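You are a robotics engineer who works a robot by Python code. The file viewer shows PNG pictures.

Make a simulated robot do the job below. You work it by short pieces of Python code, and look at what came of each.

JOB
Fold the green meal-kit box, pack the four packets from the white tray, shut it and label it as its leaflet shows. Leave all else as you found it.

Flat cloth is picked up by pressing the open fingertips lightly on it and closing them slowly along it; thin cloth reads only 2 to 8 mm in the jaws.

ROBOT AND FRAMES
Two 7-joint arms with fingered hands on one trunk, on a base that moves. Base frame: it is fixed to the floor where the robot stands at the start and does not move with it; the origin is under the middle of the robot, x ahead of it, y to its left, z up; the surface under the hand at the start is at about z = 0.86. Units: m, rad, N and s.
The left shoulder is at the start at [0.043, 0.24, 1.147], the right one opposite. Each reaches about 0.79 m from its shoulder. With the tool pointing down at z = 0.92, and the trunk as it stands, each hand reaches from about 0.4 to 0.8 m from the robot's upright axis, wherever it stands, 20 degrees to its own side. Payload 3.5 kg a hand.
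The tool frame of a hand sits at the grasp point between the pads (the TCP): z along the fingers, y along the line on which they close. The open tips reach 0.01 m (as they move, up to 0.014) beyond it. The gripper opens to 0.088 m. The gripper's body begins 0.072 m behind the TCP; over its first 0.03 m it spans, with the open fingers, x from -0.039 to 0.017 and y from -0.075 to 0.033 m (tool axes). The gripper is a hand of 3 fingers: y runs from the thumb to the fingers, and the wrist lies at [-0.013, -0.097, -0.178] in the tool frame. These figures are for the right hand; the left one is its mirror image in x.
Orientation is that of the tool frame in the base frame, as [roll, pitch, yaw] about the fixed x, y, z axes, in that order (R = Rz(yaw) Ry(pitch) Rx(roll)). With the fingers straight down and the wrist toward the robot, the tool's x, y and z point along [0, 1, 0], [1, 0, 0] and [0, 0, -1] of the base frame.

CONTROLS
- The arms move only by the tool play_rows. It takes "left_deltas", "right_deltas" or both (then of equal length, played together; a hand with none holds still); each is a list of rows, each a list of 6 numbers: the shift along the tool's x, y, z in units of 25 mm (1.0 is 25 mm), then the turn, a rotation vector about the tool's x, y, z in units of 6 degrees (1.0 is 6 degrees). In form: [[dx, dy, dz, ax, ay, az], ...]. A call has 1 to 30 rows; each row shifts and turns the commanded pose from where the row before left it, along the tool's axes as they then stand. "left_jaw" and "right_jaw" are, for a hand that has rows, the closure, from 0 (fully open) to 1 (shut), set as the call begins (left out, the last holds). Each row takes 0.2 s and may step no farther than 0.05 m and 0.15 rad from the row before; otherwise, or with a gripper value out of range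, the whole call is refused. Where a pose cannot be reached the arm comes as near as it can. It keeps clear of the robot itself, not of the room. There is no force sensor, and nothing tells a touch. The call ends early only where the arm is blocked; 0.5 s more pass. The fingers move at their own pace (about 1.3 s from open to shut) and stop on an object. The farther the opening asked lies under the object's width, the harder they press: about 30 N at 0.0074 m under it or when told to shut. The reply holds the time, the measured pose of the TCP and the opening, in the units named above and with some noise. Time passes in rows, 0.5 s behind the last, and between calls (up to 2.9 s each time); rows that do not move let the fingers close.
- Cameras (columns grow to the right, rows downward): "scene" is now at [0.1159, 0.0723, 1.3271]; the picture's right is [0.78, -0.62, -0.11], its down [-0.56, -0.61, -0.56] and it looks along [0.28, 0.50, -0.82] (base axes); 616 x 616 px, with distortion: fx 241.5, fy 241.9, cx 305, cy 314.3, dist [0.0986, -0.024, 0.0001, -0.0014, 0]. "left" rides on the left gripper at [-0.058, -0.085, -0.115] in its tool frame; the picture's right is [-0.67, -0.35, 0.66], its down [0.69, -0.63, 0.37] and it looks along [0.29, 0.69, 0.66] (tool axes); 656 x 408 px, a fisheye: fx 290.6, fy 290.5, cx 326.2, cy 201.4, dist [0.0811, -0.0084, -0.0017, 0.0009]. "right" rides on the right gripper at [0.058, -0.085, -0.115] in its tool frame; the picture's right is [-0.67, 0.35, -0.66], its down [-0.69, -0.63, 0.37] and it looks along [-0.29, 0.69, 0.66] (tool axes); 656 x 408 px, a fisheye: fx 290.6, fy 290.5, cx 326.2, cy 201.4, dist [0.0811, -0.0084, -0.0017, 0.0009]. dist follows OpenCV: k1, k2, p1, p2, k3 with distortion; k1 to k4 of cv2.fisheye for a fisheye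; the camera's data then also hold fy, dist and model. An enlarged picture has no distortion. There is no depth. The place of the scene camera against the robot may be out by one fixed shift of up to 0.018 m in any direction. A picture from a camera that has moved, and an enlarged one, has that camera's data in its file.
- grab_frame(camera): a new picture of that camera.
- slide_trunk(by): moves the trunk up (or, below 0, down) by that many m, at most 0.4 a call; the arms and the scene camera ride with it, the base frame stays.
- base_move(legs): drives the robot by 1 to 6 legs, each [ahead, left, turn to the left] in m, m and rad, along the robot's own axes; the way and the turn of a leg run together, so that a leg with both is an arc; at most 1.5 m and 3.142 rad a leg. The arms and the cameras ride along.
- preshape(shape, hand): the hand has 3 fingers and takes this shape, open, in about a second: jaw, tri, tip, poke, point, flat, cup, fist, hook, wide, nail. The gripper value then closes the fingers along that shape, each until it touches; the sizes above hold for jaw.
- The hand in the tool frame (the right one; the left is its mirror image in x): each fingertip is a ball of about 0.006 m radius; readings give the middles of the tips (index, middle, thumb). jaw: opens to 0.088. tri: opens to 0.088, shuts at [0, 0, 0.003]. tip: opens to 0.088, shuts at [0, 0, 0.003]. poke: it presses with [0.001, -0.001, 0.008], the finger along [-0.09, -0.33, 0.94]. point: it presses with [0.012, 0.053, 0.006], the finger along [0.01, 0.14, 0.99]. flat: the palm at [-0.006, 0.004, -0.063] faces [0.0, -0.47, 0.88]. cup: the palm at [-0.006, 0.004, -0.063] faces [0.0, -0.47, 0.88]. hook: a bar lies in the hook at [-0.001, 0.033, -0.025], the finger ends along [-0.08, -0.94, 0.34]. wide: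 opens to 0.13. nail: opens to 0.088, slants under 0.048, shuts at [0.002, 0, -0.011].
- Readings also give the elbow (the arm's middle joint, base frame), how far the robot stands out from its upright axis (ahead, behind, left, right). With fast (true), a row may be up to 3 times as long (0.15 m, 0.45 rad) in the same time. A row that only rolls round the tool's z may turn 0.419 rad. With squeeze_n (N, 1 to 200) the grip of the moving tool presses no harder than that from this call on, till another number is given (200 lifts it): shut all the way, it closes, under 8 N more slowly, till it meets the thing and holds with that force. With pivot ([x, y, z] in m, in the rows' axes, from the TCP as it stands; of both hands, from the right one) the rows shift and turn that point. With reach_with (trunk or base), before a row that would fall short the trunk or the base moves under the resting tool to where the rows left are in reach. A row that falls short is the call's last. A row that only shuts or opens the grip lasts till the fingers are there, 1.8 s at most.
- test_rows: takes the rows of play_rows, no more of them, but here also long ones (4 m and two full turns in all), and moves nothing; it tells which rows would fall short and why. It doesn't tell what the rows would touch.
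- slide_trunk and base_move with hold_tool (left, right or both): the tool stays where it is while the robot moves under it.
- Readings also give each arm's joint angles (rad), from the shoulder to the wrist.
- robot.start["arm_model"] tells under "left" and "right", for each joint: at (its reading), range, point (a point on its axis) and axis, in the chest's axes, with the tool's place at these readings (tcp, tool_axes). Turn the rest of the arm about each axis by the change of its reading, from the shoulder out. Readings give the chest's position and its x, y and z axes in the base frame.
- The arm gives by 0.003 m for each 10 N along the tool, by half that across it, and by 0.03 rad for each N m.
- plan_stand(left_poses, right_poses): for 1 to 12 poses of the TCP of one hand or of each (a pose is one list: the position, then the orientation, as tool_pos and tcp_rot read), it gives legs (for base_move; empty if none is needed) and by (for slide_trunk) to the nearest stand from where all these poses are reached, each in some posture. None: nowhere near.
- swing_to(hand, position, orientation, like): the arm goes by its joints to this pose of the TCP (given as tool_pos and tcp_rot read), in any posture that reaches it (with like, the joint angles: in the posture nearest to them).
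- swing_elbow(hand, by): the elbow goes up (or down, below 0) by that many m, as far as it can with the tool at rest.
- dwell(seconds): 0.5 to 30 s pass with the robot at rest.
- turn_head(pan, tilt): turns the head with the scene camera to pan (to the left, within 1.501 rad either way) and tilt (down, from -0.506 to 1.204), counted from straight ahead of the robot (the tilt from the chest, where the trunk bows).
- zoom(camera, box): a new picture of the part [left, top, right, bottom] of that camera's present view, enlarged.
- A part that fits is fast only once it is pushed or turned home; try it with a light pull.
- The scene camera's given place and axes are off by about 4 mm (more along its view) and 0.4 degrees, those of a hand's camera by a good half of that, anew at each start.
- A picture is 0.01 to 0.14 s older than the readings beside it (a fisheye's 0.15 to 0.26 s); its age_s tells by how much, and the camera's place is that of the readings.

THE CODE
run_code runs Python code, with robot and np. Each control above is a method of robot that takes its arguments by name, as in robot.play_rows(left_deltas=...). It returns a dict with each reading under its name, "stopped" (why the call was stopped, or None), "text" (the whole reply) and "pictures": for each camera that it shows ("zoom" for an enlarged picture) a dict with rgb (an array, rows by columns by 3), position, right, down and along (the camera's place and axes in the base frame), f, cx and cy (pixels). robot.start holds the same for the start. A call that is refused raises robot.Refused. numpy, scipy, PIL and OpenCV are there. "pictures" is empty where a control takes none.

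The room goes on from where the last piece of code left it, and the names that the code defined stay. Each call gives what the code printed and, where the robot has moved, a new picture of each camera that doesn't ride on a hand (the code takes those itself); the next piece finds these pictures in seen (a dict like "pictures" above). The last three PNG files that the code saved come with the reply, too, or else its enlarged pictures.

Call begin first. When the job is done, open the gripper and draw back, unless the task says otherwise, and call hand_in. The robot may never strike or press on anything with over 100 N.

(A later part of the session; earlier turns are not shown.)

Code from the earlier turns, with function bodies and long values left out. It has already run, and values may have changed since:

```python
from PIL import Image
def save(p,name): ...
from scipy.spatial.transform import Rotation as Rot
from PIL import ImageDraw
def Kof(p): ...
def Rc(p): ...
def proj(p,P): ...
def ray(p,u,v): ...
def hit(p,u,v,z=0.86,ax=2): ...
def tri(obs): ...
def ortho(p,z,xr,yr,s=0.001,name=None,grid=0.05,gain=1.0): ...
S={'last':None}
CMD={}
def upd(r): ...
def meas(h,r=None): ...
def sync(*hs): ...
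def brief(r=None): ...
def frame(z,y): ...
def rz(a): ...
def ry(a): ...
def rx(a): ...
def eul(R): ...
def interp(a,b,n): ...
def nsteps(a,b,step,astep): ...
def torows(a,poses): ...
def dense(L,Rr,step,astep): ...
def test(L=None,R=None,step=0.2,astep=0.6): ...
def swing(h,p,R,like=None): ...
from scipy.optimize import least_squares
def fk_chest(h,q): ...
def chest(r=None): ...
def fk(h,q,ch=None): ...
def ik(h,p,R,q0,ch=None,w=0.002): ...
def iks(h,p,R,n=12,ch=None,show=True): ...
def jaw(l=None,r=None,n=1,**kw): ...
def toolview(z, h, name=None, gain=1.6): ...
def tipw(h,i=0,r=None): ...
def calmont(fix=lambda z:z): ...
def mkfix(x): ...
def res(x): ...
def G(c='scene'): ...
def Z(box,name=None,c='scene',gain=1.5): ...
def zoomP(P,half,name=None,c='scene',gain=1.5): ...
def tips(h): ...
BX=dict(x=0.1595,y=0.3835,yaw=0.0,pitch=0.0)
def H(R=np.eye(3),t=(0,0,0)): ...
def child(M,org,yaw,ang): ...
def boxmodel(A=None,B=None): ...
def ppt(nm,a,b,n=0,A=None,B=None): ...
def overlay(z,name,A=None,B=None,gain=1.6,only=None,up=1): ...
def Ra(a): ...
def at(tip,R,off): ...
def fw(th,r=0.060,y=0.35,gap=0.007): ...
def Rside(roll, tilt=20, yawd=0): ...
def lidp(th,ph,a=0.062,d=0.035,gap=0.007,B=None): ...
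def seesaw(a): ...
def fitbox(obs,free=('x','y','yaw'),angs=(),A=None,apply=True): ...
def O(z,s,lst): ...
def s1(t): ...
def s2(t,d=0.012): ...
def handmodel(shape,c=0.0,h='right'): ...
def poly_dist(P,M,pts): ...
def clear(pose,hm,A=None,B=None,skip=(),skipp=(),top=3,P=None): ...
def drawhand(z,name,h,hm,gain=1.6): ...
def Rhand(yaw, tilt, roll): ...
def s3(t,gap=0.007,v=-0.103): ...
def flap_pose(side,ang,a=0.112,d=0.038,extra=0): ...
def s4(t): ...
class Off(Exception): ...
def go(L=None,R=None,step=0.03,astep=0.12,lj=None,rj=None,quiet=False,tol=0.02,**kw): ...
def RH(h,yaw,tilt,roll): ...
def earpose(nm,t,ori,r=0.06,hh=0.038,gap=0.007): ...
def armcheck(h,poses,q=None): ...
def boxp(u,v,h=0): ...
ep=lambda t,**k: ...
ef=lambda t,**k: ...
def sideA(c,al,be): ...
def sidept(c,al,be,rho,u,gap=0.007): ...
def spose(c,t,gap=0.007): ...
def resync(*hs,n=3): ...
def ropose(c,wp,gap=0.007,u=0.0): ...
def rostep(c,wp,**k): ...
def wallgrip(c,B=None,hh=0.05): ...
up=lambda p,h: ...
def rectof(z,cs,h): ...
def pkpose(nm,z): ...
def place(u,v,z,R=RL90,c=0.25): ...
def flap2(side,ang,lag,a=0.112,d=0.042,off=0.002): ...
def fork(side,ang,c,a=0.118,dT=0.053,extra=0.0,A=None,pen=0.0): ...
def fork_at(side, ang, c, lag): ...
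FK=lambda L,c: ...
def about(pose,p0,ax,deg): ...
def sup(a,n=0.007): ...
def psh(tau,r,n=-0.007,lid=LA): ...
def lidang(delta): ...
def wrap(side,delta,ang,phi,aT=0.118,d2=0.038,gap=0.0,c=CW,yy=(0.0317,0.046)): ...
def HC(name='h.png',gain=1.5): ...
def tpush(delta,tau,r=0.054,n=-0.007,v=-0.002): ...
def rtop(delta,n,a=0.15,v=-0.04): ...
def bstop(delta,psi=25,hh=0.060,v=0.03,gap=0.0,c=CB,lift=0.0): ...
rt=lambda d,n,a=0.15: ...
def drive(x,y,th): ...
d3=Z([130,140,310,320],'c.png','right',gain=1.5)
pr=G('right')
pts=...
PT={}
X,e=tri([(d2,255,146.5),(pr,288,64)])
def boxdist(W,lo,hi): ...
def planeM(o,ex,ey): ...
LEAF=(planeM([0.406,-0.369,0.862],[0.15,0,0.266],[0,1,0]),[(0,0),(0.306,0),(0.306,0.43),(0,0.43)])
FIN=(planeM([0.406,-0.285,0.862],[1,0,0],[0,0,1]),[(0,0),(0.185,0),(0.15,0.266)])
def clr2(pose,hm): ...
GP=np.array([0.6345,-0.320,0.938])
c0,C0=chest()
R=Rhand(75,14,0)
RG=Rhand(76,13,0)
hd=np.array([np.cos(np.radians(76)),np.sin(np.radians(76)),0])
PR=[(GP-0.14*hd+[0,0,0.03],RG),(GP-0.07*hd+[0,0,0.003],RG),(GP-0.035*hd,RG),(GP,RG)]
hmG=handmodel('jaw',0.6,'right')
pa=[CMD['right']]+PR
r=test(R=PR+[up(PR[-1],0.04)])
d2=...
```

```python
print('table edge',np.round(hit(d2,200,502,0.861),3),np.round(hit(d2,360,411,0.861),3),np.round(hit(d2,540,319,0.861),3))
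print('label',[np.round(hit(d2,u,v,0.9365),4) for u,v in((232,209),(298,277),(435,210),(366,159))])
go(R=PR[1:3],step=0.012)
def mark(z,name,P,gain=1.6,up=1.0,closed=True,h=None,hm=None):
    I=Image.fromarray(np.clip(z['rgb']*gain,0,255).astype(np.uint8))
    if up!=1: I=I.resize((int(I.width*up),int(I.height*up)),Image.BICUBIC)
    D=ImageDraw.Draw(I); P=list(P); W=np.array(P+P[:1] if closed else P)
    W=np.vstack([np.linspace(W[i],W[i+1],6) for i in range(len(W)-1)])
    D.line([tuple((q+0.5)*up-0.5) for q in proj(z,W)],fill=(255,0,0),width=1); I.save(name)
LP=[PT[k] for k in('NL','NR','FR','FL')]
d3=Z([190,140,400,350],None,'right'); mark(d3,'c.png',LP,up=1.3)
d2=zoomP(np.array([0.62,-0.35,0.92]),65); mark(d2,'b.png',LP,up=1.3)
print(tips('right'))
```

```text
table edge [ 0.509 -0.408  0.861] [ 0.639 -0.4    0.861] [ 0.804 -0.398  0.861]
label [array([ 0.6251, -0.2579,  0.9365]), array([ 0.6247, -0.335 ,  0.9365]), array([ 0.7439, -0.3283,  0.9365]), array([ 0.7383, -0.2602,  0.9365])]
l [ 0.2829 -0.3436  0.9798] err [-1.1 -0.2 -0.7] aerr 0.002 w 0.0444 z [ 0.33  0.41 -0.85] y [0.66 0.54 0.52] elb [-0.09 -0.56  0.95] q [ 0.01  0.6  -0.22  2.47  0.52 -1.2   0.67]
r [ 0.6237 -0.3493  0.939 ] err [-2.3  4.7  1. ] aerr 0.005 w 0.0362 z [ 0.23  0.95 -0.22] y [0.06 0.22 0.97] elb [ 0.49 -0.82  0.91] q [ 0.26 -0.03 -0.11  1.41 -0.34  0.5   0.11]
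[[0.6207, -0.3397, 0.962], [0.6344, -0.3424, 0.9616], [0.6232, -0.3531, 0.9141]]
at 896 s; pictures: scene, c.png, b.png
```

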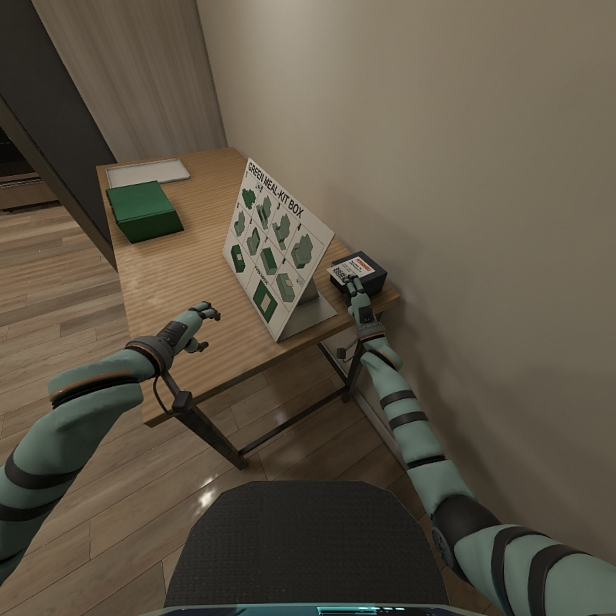

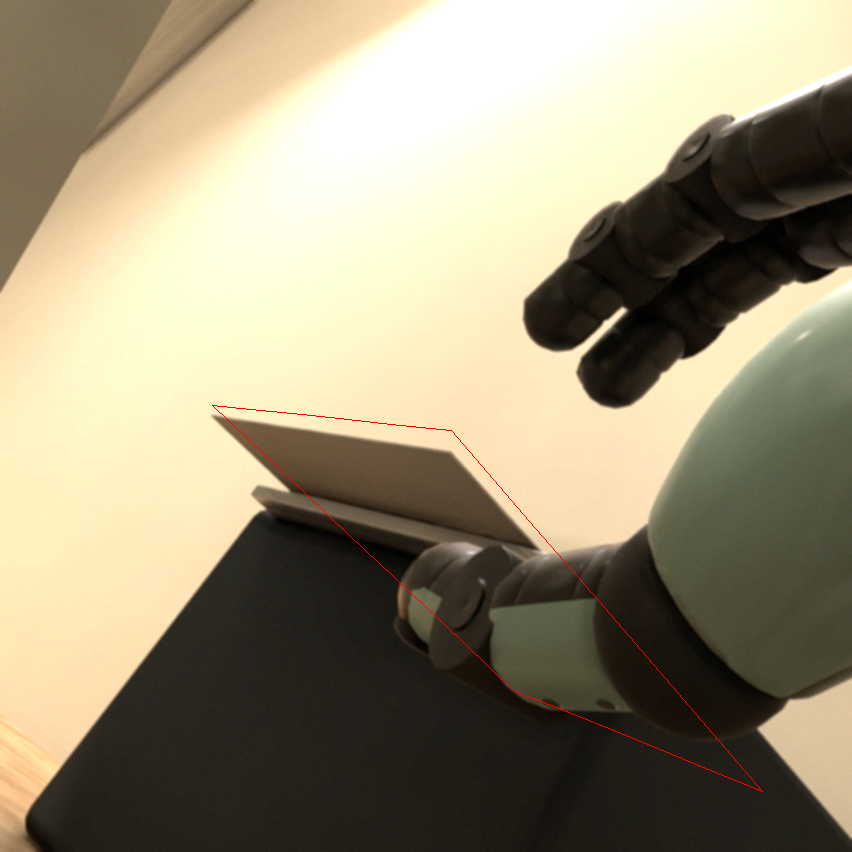

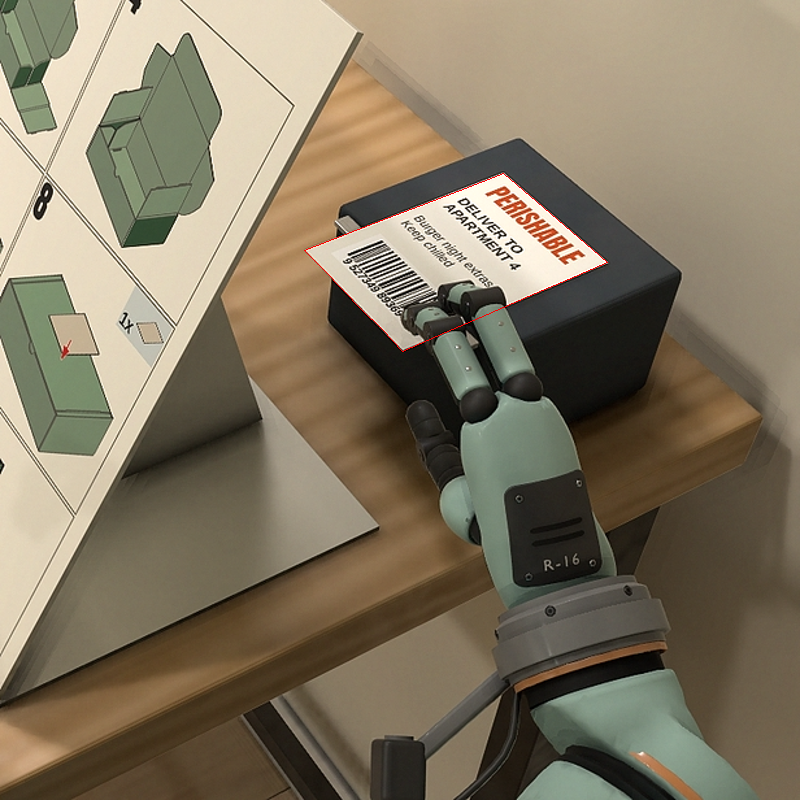

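```python
upd(robot.dwell(seconds=1)); brief()
GP=np.array([0.6355,-0.321,0.937])
go(R=[(GP,RG)],step=0.008); upd(robot.dwell(seconds=1)); brief()
d3=Z([220,140,400,320],None,'right'); mark(d3,'c.png',LP,up=1.3)
d2=zoomP(np.array([0.62,-0.35,0.92]),65); mark(d2,'b.png',LP,up=1.3)
print(tips('right'))
```

```text
l [ 0.283  -0.3434  0.9797] err [-1.   0.  -0.8] aerr 0.000 w 0.0444 z [ 0.33  0.41 -0.85] y [0.66 0.54 0.52] elb [-0.09 -0.56  0.95] q [ 0.01  0.6  -0.22  2.47  0.52 -1.2   0.67]
r [ 0.6237 -0.3492  0.9388] err [-2.3  4.8  0.8] aerr 0.003 w 0.0362 z [ 0.23  0.95 -0.23] y [0.06 0.22 0.97] elb [ 0.49 -0.82  0.91] q [ 0.26 -0.03 -0.11  1.41 -0.34  0.5   0.11]
l [ 0.283  -0.3434  0.9798] err [-1.   0.  -0.7] aerr 0.002 w 0.0444 z [ 0.33  0.41 -0.85] y [0.66 0.54 0.52] elb [-0.09 -0.56  0.95] q [ 0.01  0.6  -0.22  2.47  0.52 -1.2   0.67]
r [ 0.6343 -0.3201  0.9394] err [-1.2  0.9  2.4] aerr 0.003 w 0.0362 z [ 0.23  0.95 -0.23] y [0.06 0.22 0.97] elb [ 0.51 -0.78  0.93] q [ 0.37 -0.03 -0.09  1.26 -0.29  0.54  0.04]
l [ 0.283  -0.3434  0.9797] err [-1.   0.  -0.8] aerr 0.000 w 0.0444 z [ 0.33  0.41 -0.85] y [0.66 0.54 0.52] elb [-0.09 -0.56  0.95] q [ 0.01  0.6  -0.22  2.47  0.52 -1.2   0.67]
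r [ 0.6344 -0.3202  0.9394] err [-1.1  0.8  2.4] aerr 0.003 w 0.0362 z [ 0.23  0.95 -0.23] y [0.06 0.22 0.97] elb [ 0.51 -0.78  0.93] q [ 0.37 -0.03 -0.09  1.26 -0.29  0.54  0.04]
[[0.6315, -0.3105, 0.9623], [0.6451, -0.3133, 0.962], [0.6339, -0.324, 0.9145]]
at 899 s; pictures: scene, c.png, b.png
```

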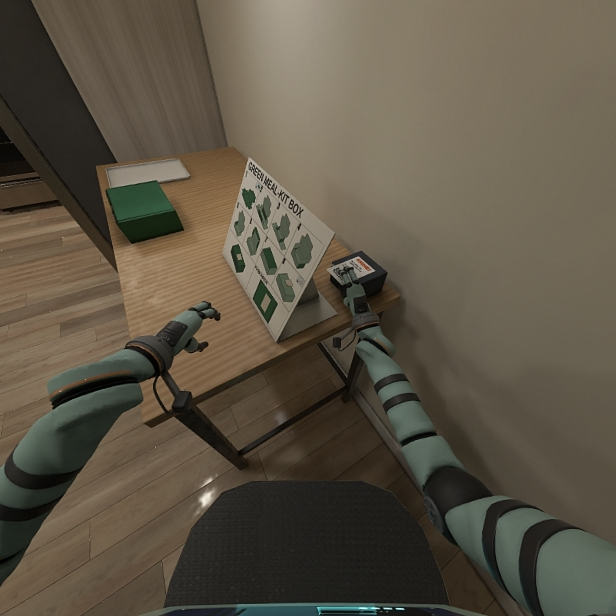

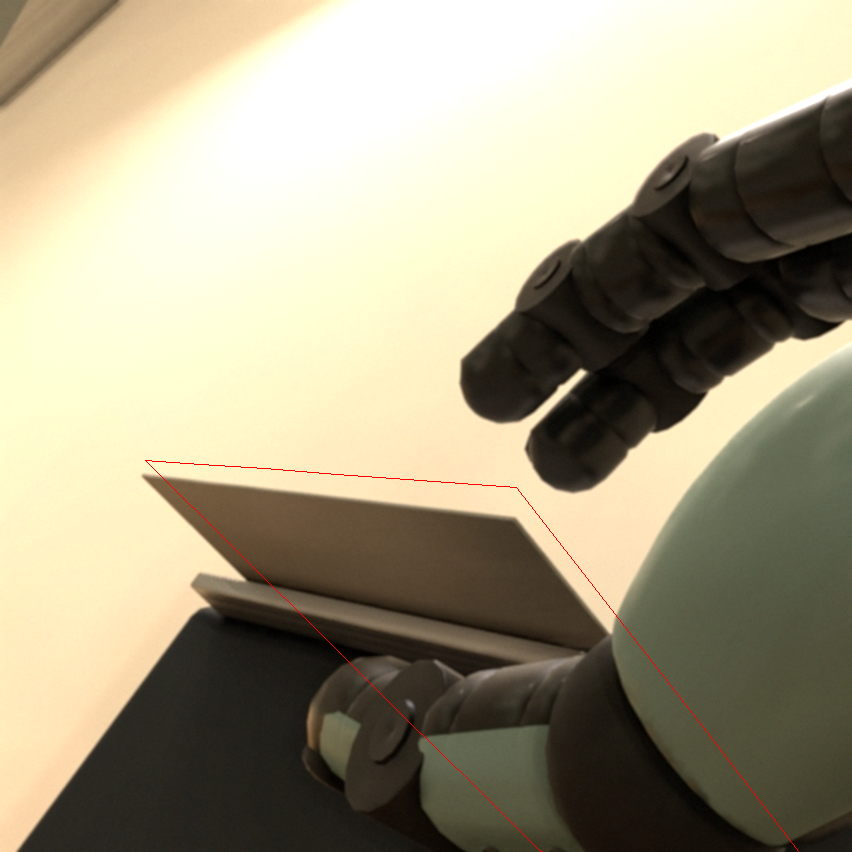

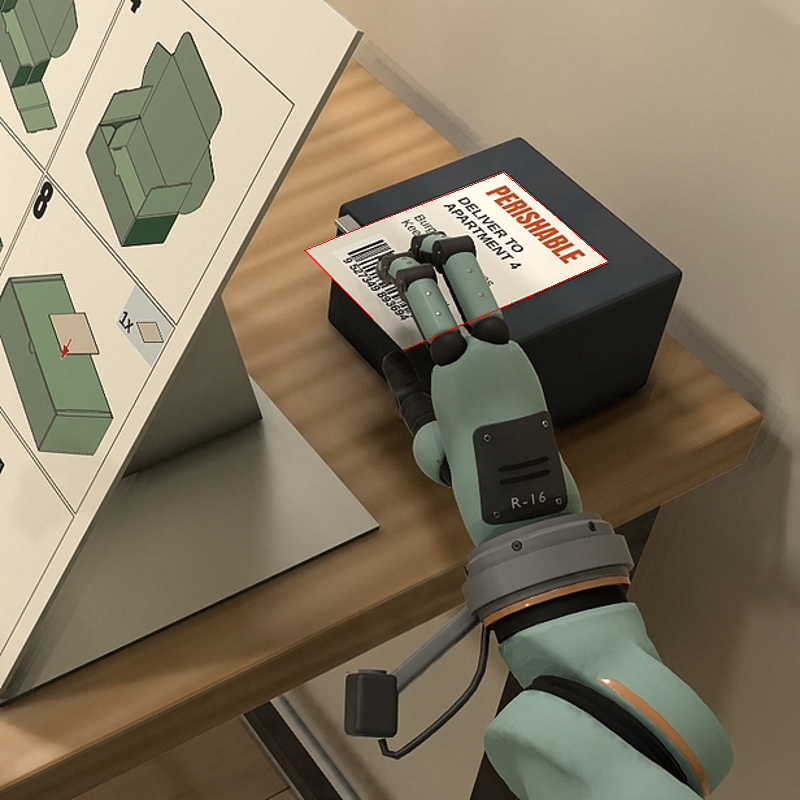

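```python
f=lambda u,v:((u+.5)/1.3-.5,(v+.5)/1.3-.5)
for a,b in(((304,250),(143,476)),((403,351),(516,519))): X,e=tri([(d2,*f(*a)),(d3,*f(*b))]); print(np.round(X,4),np.round(np.array(e)*1000,1))
go(R=[(GP+[0.0035,0.0,-0.002],RG)],step=0.004)
jaw(r=0.8,n=2); jaw(r=1.0,n=4,squeeze_n=10); brief()
upd(robot.dwell(seconds=0.5))
d3=Z([220,140,400,320],None,'right'); mark(d3,'c.png',LP,up=1.3)
d2=zoomP(np.array([0.65,-0.32,0.92]),55); mark(d2,'b.png',LP,up=1.3)
print(tips('right'),S['last']['right_fingertips'])
```

```text
[ 0.6257 -0.2581  0.9346] [0.5 0.5]
[ 0.6256 -0.3355  0.9349] [0.8 0.8]
l [ 0.2831 -0.3434  0.9797] err [-0.9  0.  -0.8] aerr 0.000 w 0.0444 z [ 0.33  0.41 -0.85] y [0.66 0.54 0.52] elb [-0.09 -0.56  0.95] q [ 0.01  0.6  -0.22  2.47  0.52 -1.2   0.67]
r [ 0.6376 -0.3196  0.9378] err [-1.4  1.4  2.8] aerr 0.005 w 0.0362 z [ 0.23  0.95 -0.23] y [0.06 0.22 0.97] elb [ 0.51 -0.78  0.93] q [ 0.38 -0.02 -0.09  1.25 -0.29  0.55  0.04]
l [ 0.2829 -0.3434  0.9797] err [-1.1  0.  -0.8] aerr 0.002 w 0.0444 z [ 0.33  0.41 -0.85] y [0.66 0.54 0.52] elb [-0.09 -0.56  0.95] q [ 0.01  0.6  -0.22  2.47  0.52 -1.2   0.67]
r [ 0.6375 -0.3203  0.937 ] err [-1.5  0.7  2. ] aerr 0.005 w 0.0 z [ 0.23  0.95 -0.22] y [0.06 0.22 0.97] elb [ 0.51 -0.78  0.93] q [ 0.38 -0.02 -0.09  1.24 -0.29  0.55  0.04]
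[[0.6334, -0.3155, 0.9378], [0.6473, -0.3199, 0.9407], [0.6378, -0.3195, 0.9309]] [[0.0051, 0.0016, 0.0034], [-0.0094, 0.0042, 0.0018], [-0.0001, -0.0058, 0.0022]]
at 904 s; pictures: scene, c.png, b.png
```

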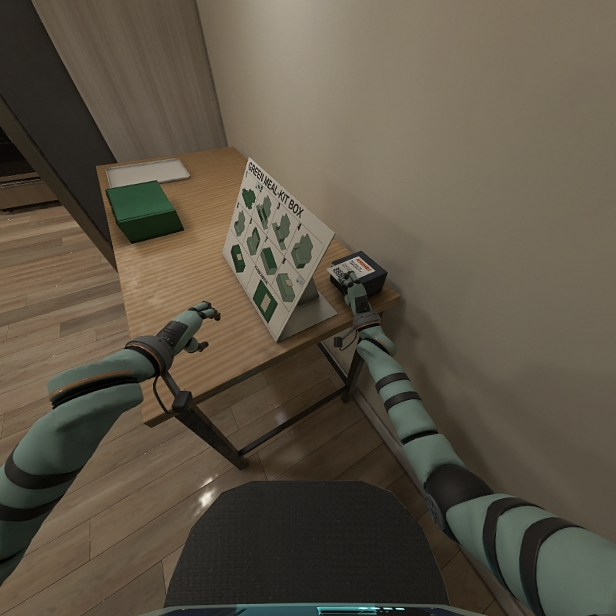

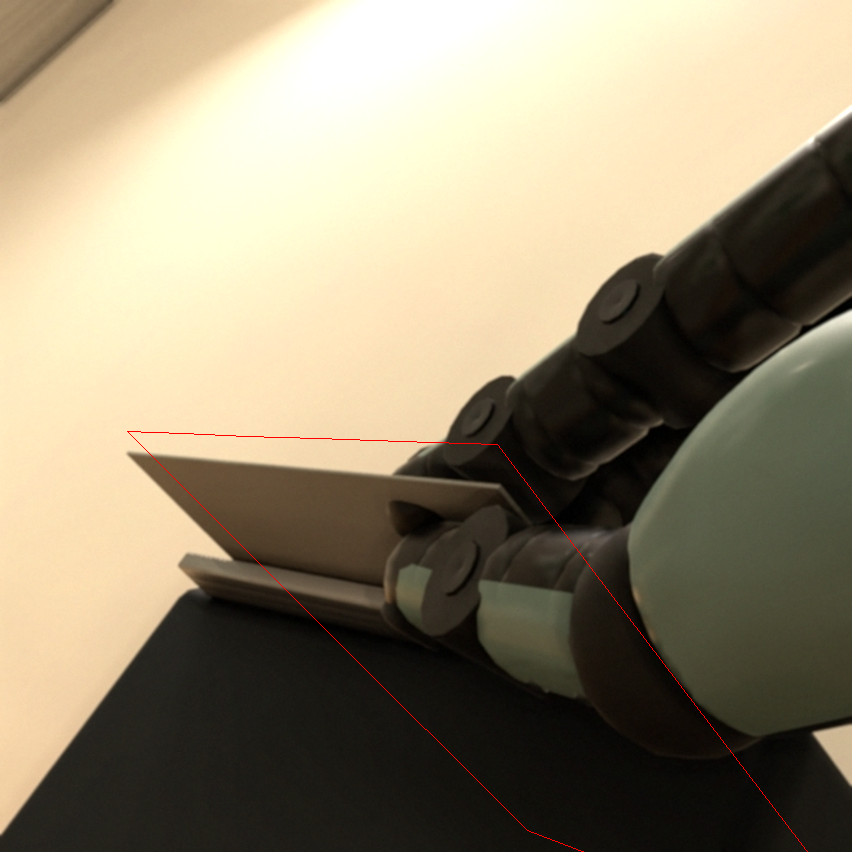

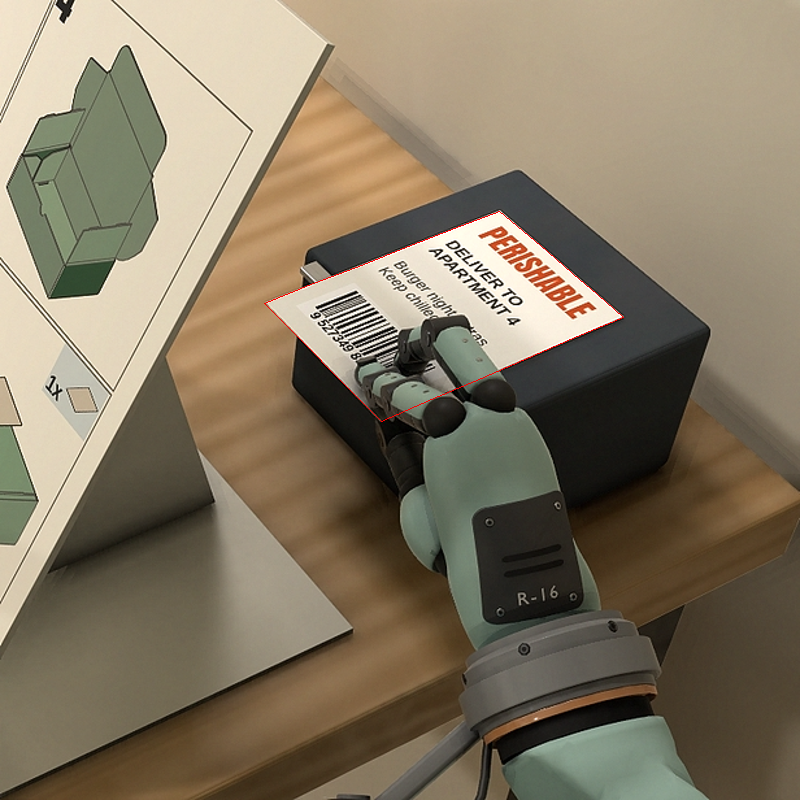

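```python
g0=CMD['right'][0].copy()
go(R=[(g0+[-0.001,0,0.005],RG),(g0+[-0.003,0,0.012],RG)],step=0.003)
upd(robot.dwell(seconds=0.5))
d3=Z([220,140,400,320],None,'right'); mark(d3,'c.png',LP,up=1.3)
d2=zoomP(np.array([0.65,-0.32,0.92]),55); mark(d2,'b.png',LP,up=1.3)
print(tips('right'),S['last']['right_fingertips'])
```

```text
l [ 0.283  -0.3434  0.9798] err [-1.   0.  -0.7] aerr 0.000 w 0.0444 z [ 0.33  0.41 -0.85] y [0.66 0.54 0.52] elb [-0.09 -0.56  0.95] q [ 0.01  0.6  -0.22  2.47  0.52 -1.2   0.67]
r [ 0.6337 -0.3217  0.9476] err [-2.3 -0.7  0.6] aerr 0.007 w 0.0 z [ 0.23  0.95 -0.23] y [0.06 0.22 0.97] elb [ 0.51 -0.79  0.93] q [ 0.37 -0.02 -0.1   1.3  -0.28  0.49  0.06]
[[0.6304, -0.3171, 0.9473], [0.6432, -0.3204, 0.9522], [0.6339, -0.3208, 0.9415]] [[0.0042, 0.0005, 0.0036], [-0.009, 0.0053, 0.0023], [-0.0001, -0.0058, 0.0022]]
at 906 s; pictures: scene, c.png, b.png
```

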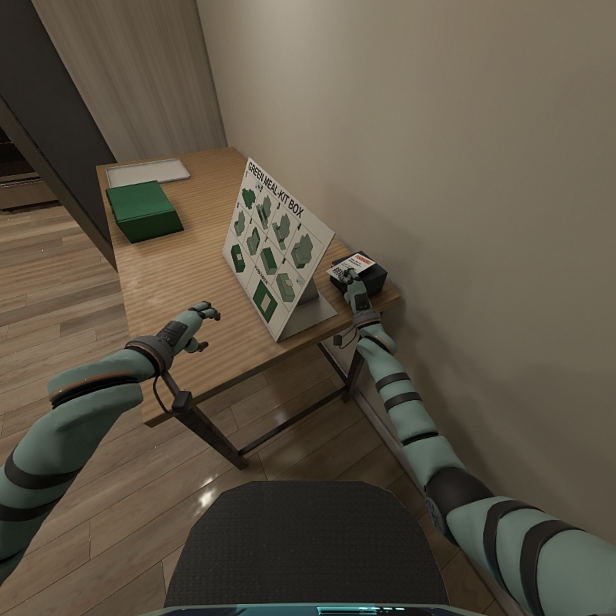

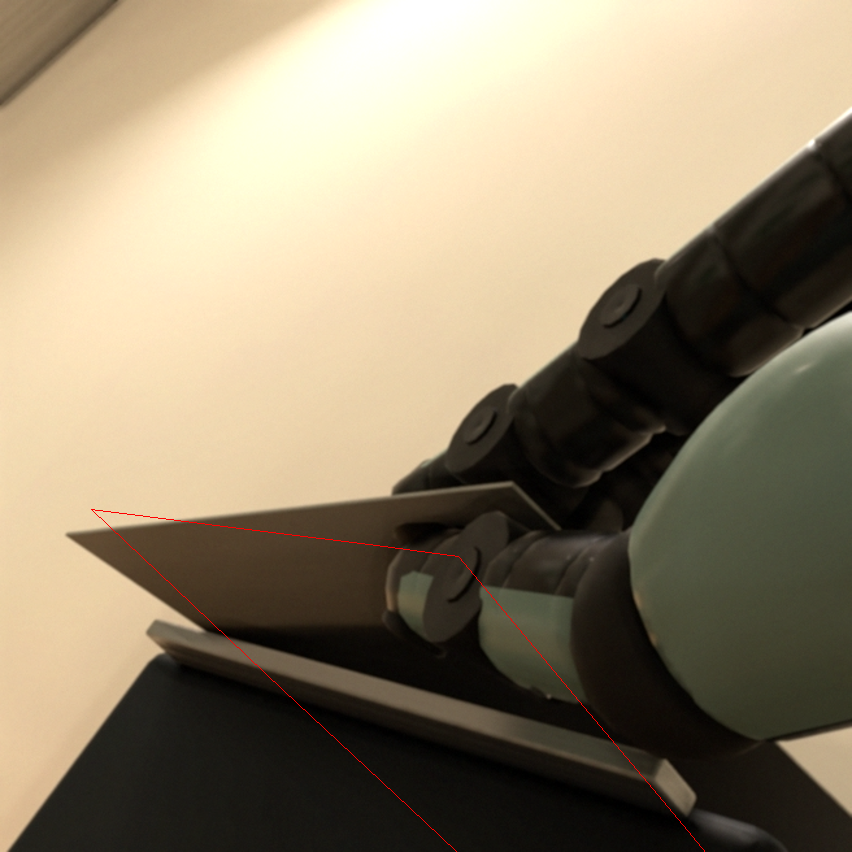

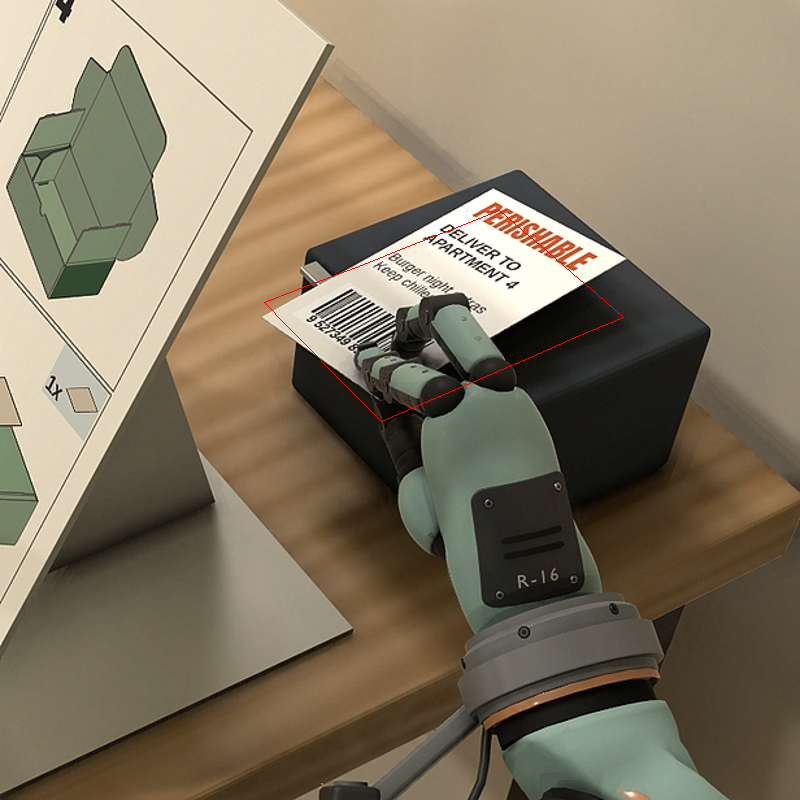

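```python
go(R=[(g0+[-0.003,0,0.03],RG),(g0+[-0.003,0,0.06],RG)],step=0.006,quiet=True)
e1=zoomP(np.array([0.67,-0.30,0.99]),55,'a.png')
go(R=[(g0+[-0.02,-0.08,0.07],RG),(g0+[-0.05,-0.17,0.07],RG)],step=0.012)
upd(robot.dwell(seconds=0.5))
p,R=meas('right')
e2=zoomP(p+[0.04,0.02,0],55,'b.png'); e3=Z([200,130,480,408],'c.png','right'); PE=(p,R)
print(S['last']['right_fingertips'])
```

```text
l [ 0.2827 -0.3437  0.9801] err [-1.3 -0.3 -0.4] aerr 0.002 w 0.0444 z [ 0.33  0.41 -0.85] y [0.66 0.54 0.52] elb [-0.08 -0.56  0.95] q [ 0.02  0.6  -0.22  2.47  0.53 -1.2   0.67]
r [ 0.5882 -0.4903  1.0045] err [-0.8  0.7 -0.5] aerr 0.005 w 0.0 z [ 0.23  0.95 -0.22] y [0.05 0.22 0.98] elb [ 0.47 -0.95  0.91] q [-0.18  0.13 -0.24  2.09 -0.21  0.21  0.19]
[[0.0036, 0.0011, 0.003], [-0.009, 0.0036, 0.0021], [0.0008, -0.0062, 0.002]]
at 911 s; pictures: scene, a.png, b.png, c.png
```

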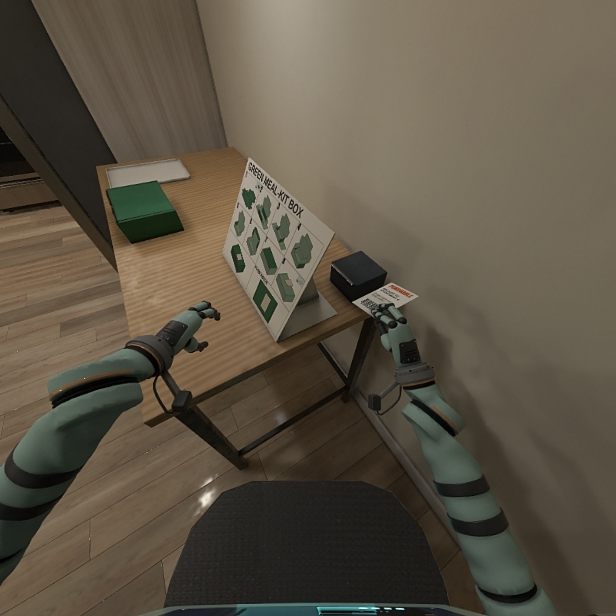

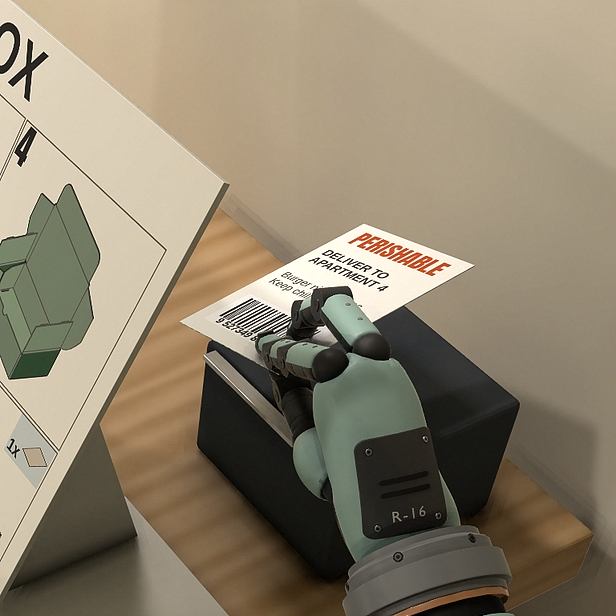

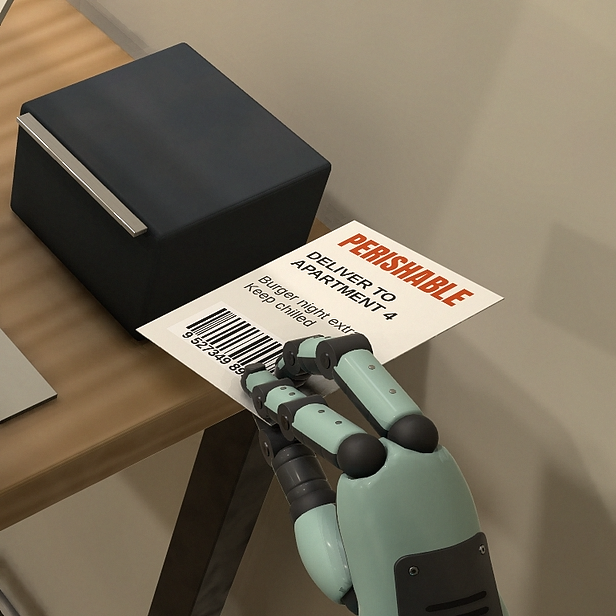

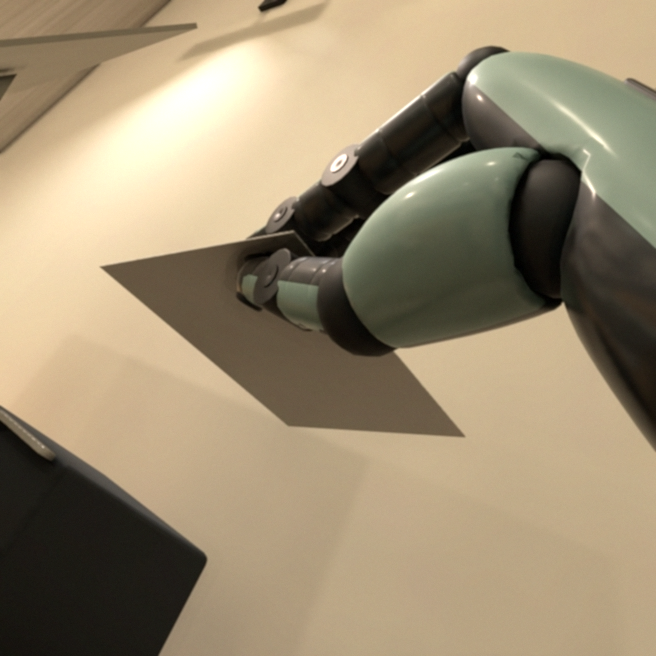

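```python
LL_,LW_=0.1143,0.0762
LC4={'NL':(-LL_/2,LW_/2,0),'NR':(-LL_/2,-LW_/2,0),'FR':(LL_/2,-LW_/2,0),'FL':(LL_/2,LW_/2,0)}
def fitlabel(obs,p0,R0):
    def f(x):
        R=Rot.from_rotvec(x[3:]).as_matrix()@R0; o=[]
        for z,k,u,v in obs:
            X=p0+x[:3]+R@np.array(LC4[k]); o+=list((proj(z,X)[0]-[u,v])*np.linalg.norm(X-z['position'])/z['f']*1000)
        return np.array(o)
    s=least_squares(f,np.zeros(6),x_scale=[0.001]*3+[0.02]*3); print('res',np.round(f(s.x),1))
    return p0+s.x[:3],Rot.from_rotvec(s.x[3:]).as_matrix()@R0
p,R=PE
lp,lR=fitlabel([(e2,'NL',136,329),(e2,'FL',355,220),(e2,'FR',504,298),(e3,'NL',100,266),(e3,'NR',294,231),(e3,'FR',465,436),(e3,'FL',288,425)],p+[0.045,0.02,0],np.eye(3))
LT=(R.T@(lp-p),R.T@lR); print(np.round(LT[0],4),np.round(LT[1],3),'world normal',np.round(lR[:,2],3))
print({k:np.round(LT[0]+LT[1]@np.array(v),4).tolist() for k,v in LC4.items()})
go(R=[(CMD['right'][0]+[-0.03,-0.02,0.02],RG)],step=0.012,quiet=True)
r=upd(robot.slide_trunk(by=0.10)); resync('left','right',n=1); brief()
e4=Z([200,130,480,408],'c.png','right')
```

```text
res [ 0.8  0.5  0.8  0.3  1.5  0.3  0.3 -0.5 -1.  -0.1 -1.7 -0.3 -0.7 -0.2]
[-0.0391  0.001   0.0328] [[-0.968  0.232  0.094]
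 [ 0.087 -0.039  0.995]
 [ 0.234  0.972  0.018]] world normal [-0.036  0.253  0.967]
{'NL': [0.025, -0.0055, 0.0564], 'NR': [0.0074, -0.0025, -0.0176], 'FR': [-0.1033, 0.0075, 0.0092], 'FL': [-0.0856, 0.0045, 0.0832]}
l [ 0.2837 -0.343   1.0802] err [0. 0. 0.] aerr 0.000 w 0.0444 z [ 0.34  0.41 -0.85] y [0.66 0.53 0.52] elb [-0.08 -0.57  1.05] q [ 0.    0.56 -0.23  2.39  0.53 -1.17  0.61]
r [ 0.558  -0.5096  1.1256] err [0. 0. 0.] aerr 0.000 w 0.0 z [ 0.23  0.95 -0.22] y [0.05 0.22 0.98] elb [ 0.45 -0.97  1.01] q [-0.26  0.12 -0.31  2.17 -0.12  0.14  0.09]
at 915 s; pictures: scene, c.png
```

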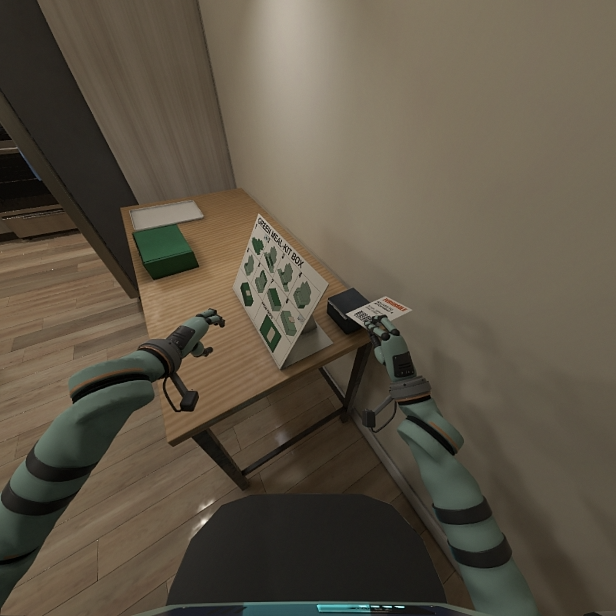

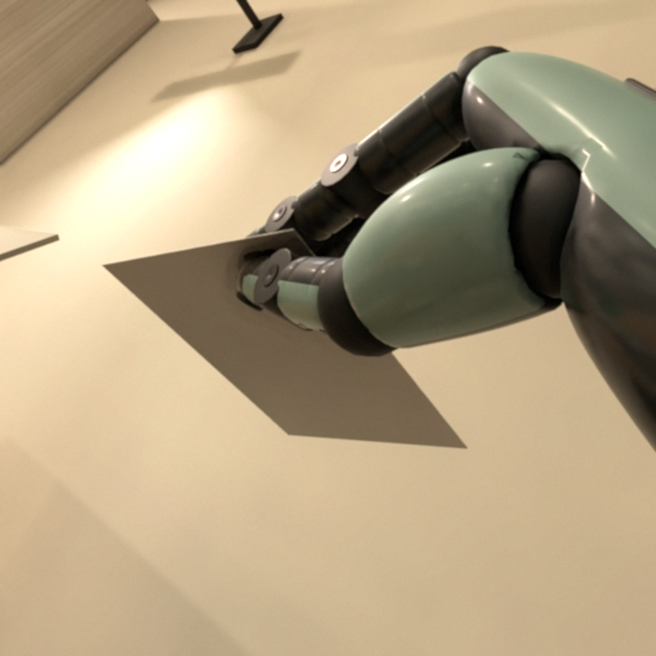

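```python
th=S['last']['robot x, y, heading'][2]
r=drive(-0.10,-0.80,th)
if not r['stopped']: r=drive(-0.25,-0.70,0.0)
e4=Z([200,130,480,408],'b.png','right')
if not r['stopped']: r=drive(-0.25,0.32,0.0)
if not r['stopped']: r=drive(-0.175,0.32,0.0)
e4=Z([200,130,480,408],'c.png','right'); brief()
```

```text
None [-0.0921, -0.802, 1.056] [0.458, 0.258, 0.466, 0.322]
None [-0.2508, -0.7003, 0.022] [0.458, 0.259, 0.466, 0.322]
None [-0.2504, 0.3534, 0.002] [0.458, 0.262, 0.466, 0.322]
None [-0.1768, 0.3209, 0.003] [0.459, 0.253, 0.465, 0.322]
l [0.2385 0.5149 1.0796] err [0. 0. 0.] aerr 0.000 w 0.0444 z [ 0.53 -0.08 -0.85] y [ 0.8  -0.3   0.53] elb [-0.14  0.71  1.05] q [ 0.    0.56 -0.23  2.4   0.54 -1.17  0.61]
r [0.2314 0.1935 1.1261] err [0. 0. 0.] aerr 0.000 w 0.0 z [ 0.93  0.28 -0.22] y [0.21 0.06 0.97] elb [-0.23  0.05  1.01] q [-0.26  0.12 -0.31  2.17 -0.12  0.14  0.09]
at 932 s; pictures: scene, b.png, c.png
```

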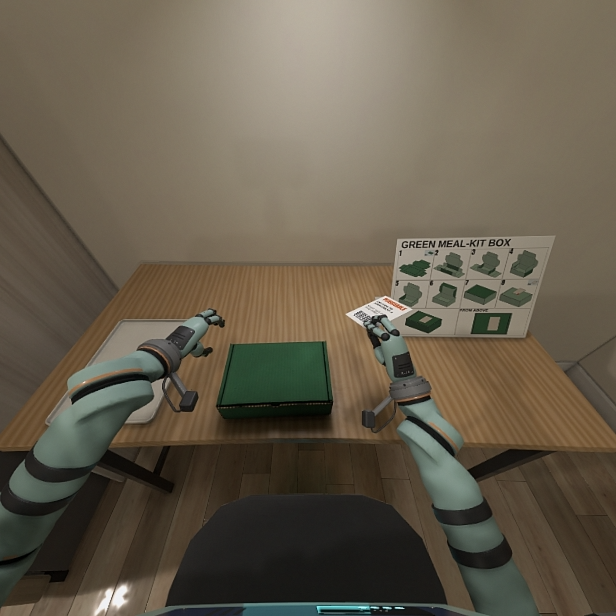

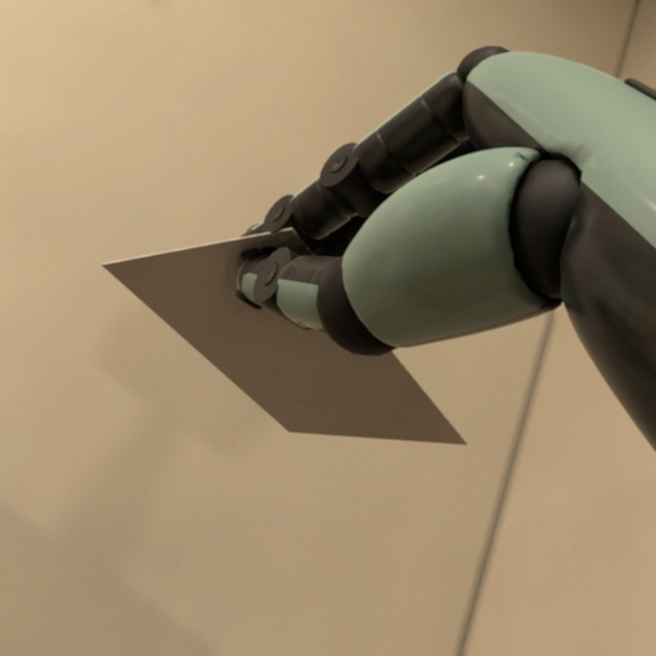

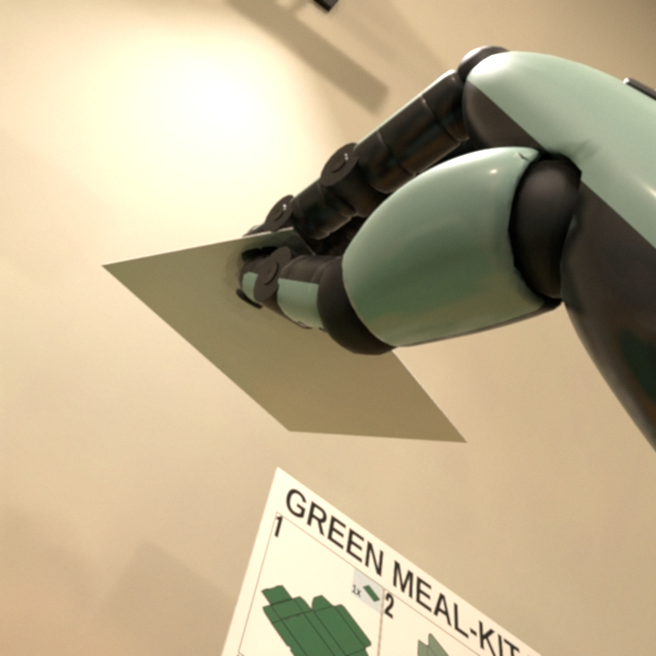

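```python
z=Z([200,305,350,455]); overlay(z,'a.png',only=('LID','F'),gain=1.7,up=2)
```

```text
at 932 s; pictures: a.png
```

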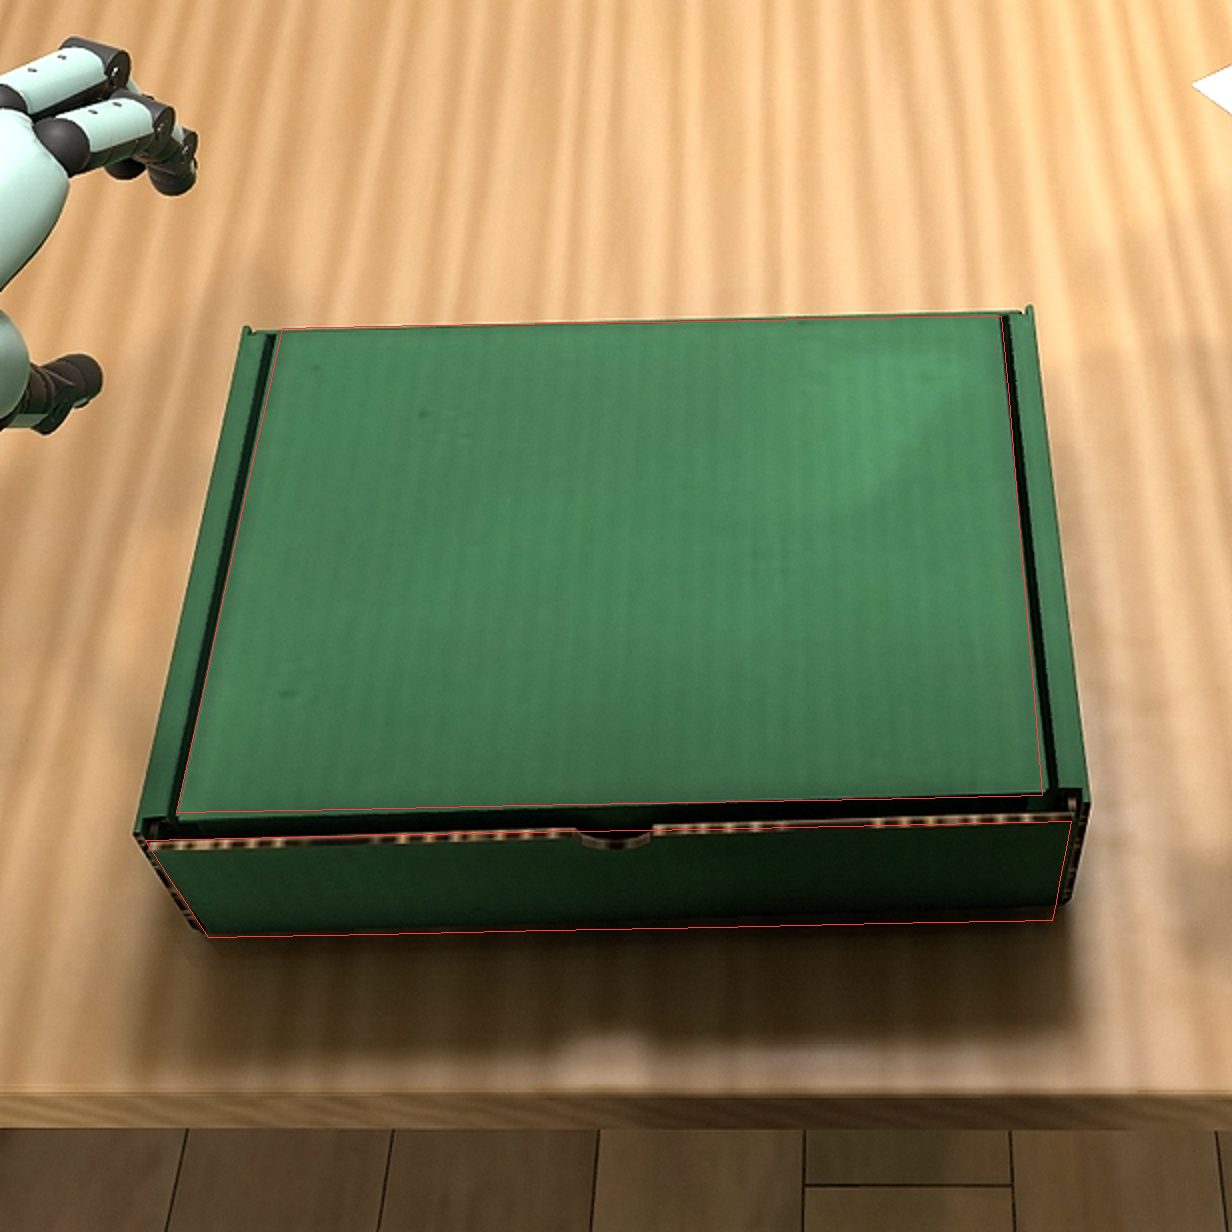

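```python
ZL=0.9383
cs=[hit(z,(u+.5)/2-.5,(v+.5)/2-.5,ZL) for u,v in((276,333),(1002,315),(1044,795),(175,821))]; print(np.round(cs,4))
LCEN=np.mean(cs,0); ey=(cs[0]-cs[1]+cs[3]-cs[2]); LYAW=np.degrees(np.arctan2(-ey[0],ey[1])); ex=(cs[0]-cs[3]+cs[1]-cs[2]); print(LCEN,LYAW,np.degrees(np.arctan2(ex[1],ex[0])))
LYAW=(LYAW+np.degrees(np.arctan2(ex[1],ex[0])))/2; BX['yaw']=LYAW
TGT=LCEN+rz(LYAW)@np.array([-0.001,-0.020,0])
def labpose(beta,h=0.0):
    Q=rz(LYAW); e=TGT+Q@np.array([0,LW_/2,0.0005+h]); Rl=Q@rx(-beta); return e-Rl@np.array([0,LW_/2,0]),Rl
def handfor(lp):
    R=lp[1]@LT[1].T; return lp[0]-R@LT[0],R
hm1=handmodel('jaw',1.0,'right'); hm88=handmodel('jaw',0.88,'right')
for b in(15,18,20,22,25):
    ps=handfor(labpose(b)); print(b,np.round(ps[0],4),np.round(ps[1][:,2],2),clear(ps,hm1),clear(up(ps,0.003),hm88,top=1))
armcheck('right',[up(handfor(labpose(21)),hh) for hh in(0.1,0.03,0)])
```

```text
[[0.3214 0.5184 0.9383]
 [0.3291 0.2722 0.9383]
 [0.1602 0.2684 0.9383]
 [0.1524 0.5131 0.9383]]
[0.24079891 0.39304588 0.9383    ] 1.8064160071626925 1.5536298492956924
15 [0.1953 0.3515 0.9566] [ 0.21  0.95 -0.23] [(-0.0027, 'LID', 'thumb'), (-0.0023, 'table', 'wrist'), (-0.0012, 'SR', 'palm')] [(-0.0031, 'LID', 'thumb')]
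18 [0.1953 0.3525 0.9596] [ 0.21  0.94 -0.28] [(0.0029, 'LID', 'thumb'), (0.0029, 'SR', 'palm'), (0.0029, 'TR', 'palm')] [(0.0023, 'LID', 'thumb')]
20 [0.1953 0.3533 0.9616] [ 0.21  0.93 -0.32] [(0.0064, 'SR', 'palm'), (0.0064, 'TR', 'palm'), (0.0066, 'LID', 'thumb')] [(0.005, 'LID', 'thumb')]
22 [0.1953 0.3541 0.9635] [ 0.21  0.91 -0.35] [(0.0092, 'SR', 'palm'), (0.0092, 'TR', 'palm'), (0.0099, 'LID', 'thumb')] [(0.0078, 'LID', 'thumb')]
25 [0.1952 0.3555 0.9664] [ 0.21  0.89 -0.39] [(0.0138, 'LID', 'thumb'), (0.0142, 'SR', 'wrist'), (0.0142, 'TR', 'wrist')] [(0.0118, 'LID', 'thumb')]
[0.195 0.354 1.063] e 0.0000 q [ 0.44  0.59 -0.92  1.69 -0.26  0.66  0.66] elb [-0.02 -0.06  1.08] wr [0.163 0.156 1.03 ]
[0.195 0.354 0.993] e 0.0000 q [ 0.4   0.49 -0.95  1.43 -0.33  0.89  0.5 ] elb [-0.03 -0.03  1.06] wr [0.163 0.156 0.96 ]
[0.195 0.354 0.963] e 0.0000 q [ 0.4   0.43 -0.96  1.29 -0.36  1.    0.43] elb [-0.03 -0.02  1.05] wr [0.163 0.156 0.93 ]
at 932 s; pictures: none, as the robot has not moved
```

```python
BETA=21
hp0=handfor(labpose(BETA))
PR=[(hp0[0]+[0.02,-0.06,0.12],hp0[1]),up(hp0,0.06),up(hp0,0.025)]
r=test(R=PR+[hp0])
if 'every row' in r['text']:
    go(L=[(CMD['left'][0]+[0.02,0.06,0],CMD['left'][1])],quiet=True)
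    go(R=PR[:2],step=0.015,astep=0.06,quiet=True); go(R=PR[2:],step=0.008); upd(robot.dwell(seconds=1)); brief()
    def labW(h='right'):
        p,R=meas(h); return [p+R@(LT[0]+LT[1]@np.array(v)) for v in LC4.values()]
    e2=zoomP(TGT+[0,-0.01,0.03],42); mark(e2,'b.png',labW(),up=1.5,gain=1.3); e3=Z([200,130,480,408],None,'right'); mark(e3,'c.png',labW(),up=1.5); PE=meas('right')
```

```text
every row is in reach
right fingertips at the last pose, as now bent (base frame): [[0.193, 0.358, 0.963], [0.206, 0.354, 0.965], [0.196, 0.354, 0.956]]
l [0.2602 0.5749 1.0802] err [1.7 0.  0.6] aerr 0.001 w 0.0444 z [ 0.53 -0.08 -0.85] y [ 0.8  -0.3   0.53] elb [-0.14  0.76  1.08] q [-0.01  0.73 -0.11  2.29  0.7  -0.99  0.54]
r [0.1956 0.3541 0.987 ] err [ 0.3  0.4 -0.6] aerr 0.006 w 0.0 z [ 0.21  0.92 -0.33] y [0.08 0.32 0.94] elb [-0.01 -0.04  1.07] q [ 0.44  0.52 -1.03  1.42 -0.21  0.9   0.4 ]
l [0.2603 0.5749 1.0801] err [1.8 0.  0.5] aerr 0.001 w 0.0444 z [ 0.53 -0.08 -0.85] y [ 0.8  -0.3   0.53] elb [-0.14  0.76  1.08] q [-0.01  0.73 -0.11  2.29  0.7  -0.99  0.54]
r [0.1957 0.3541 0.9873] err [ 0.4  0.4 -0.3] aerr 0.005 w 0.0 z [ 0.21  0.92 -0.33] y [0.08 0.32 0.94] elb [-0.02 -0.04  1.07] q [ 0.44  0.52 -1.03  1.42 -0.21  0.9   0.4 ]
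at 941 s; pictures: scene, b.png, c.png
```

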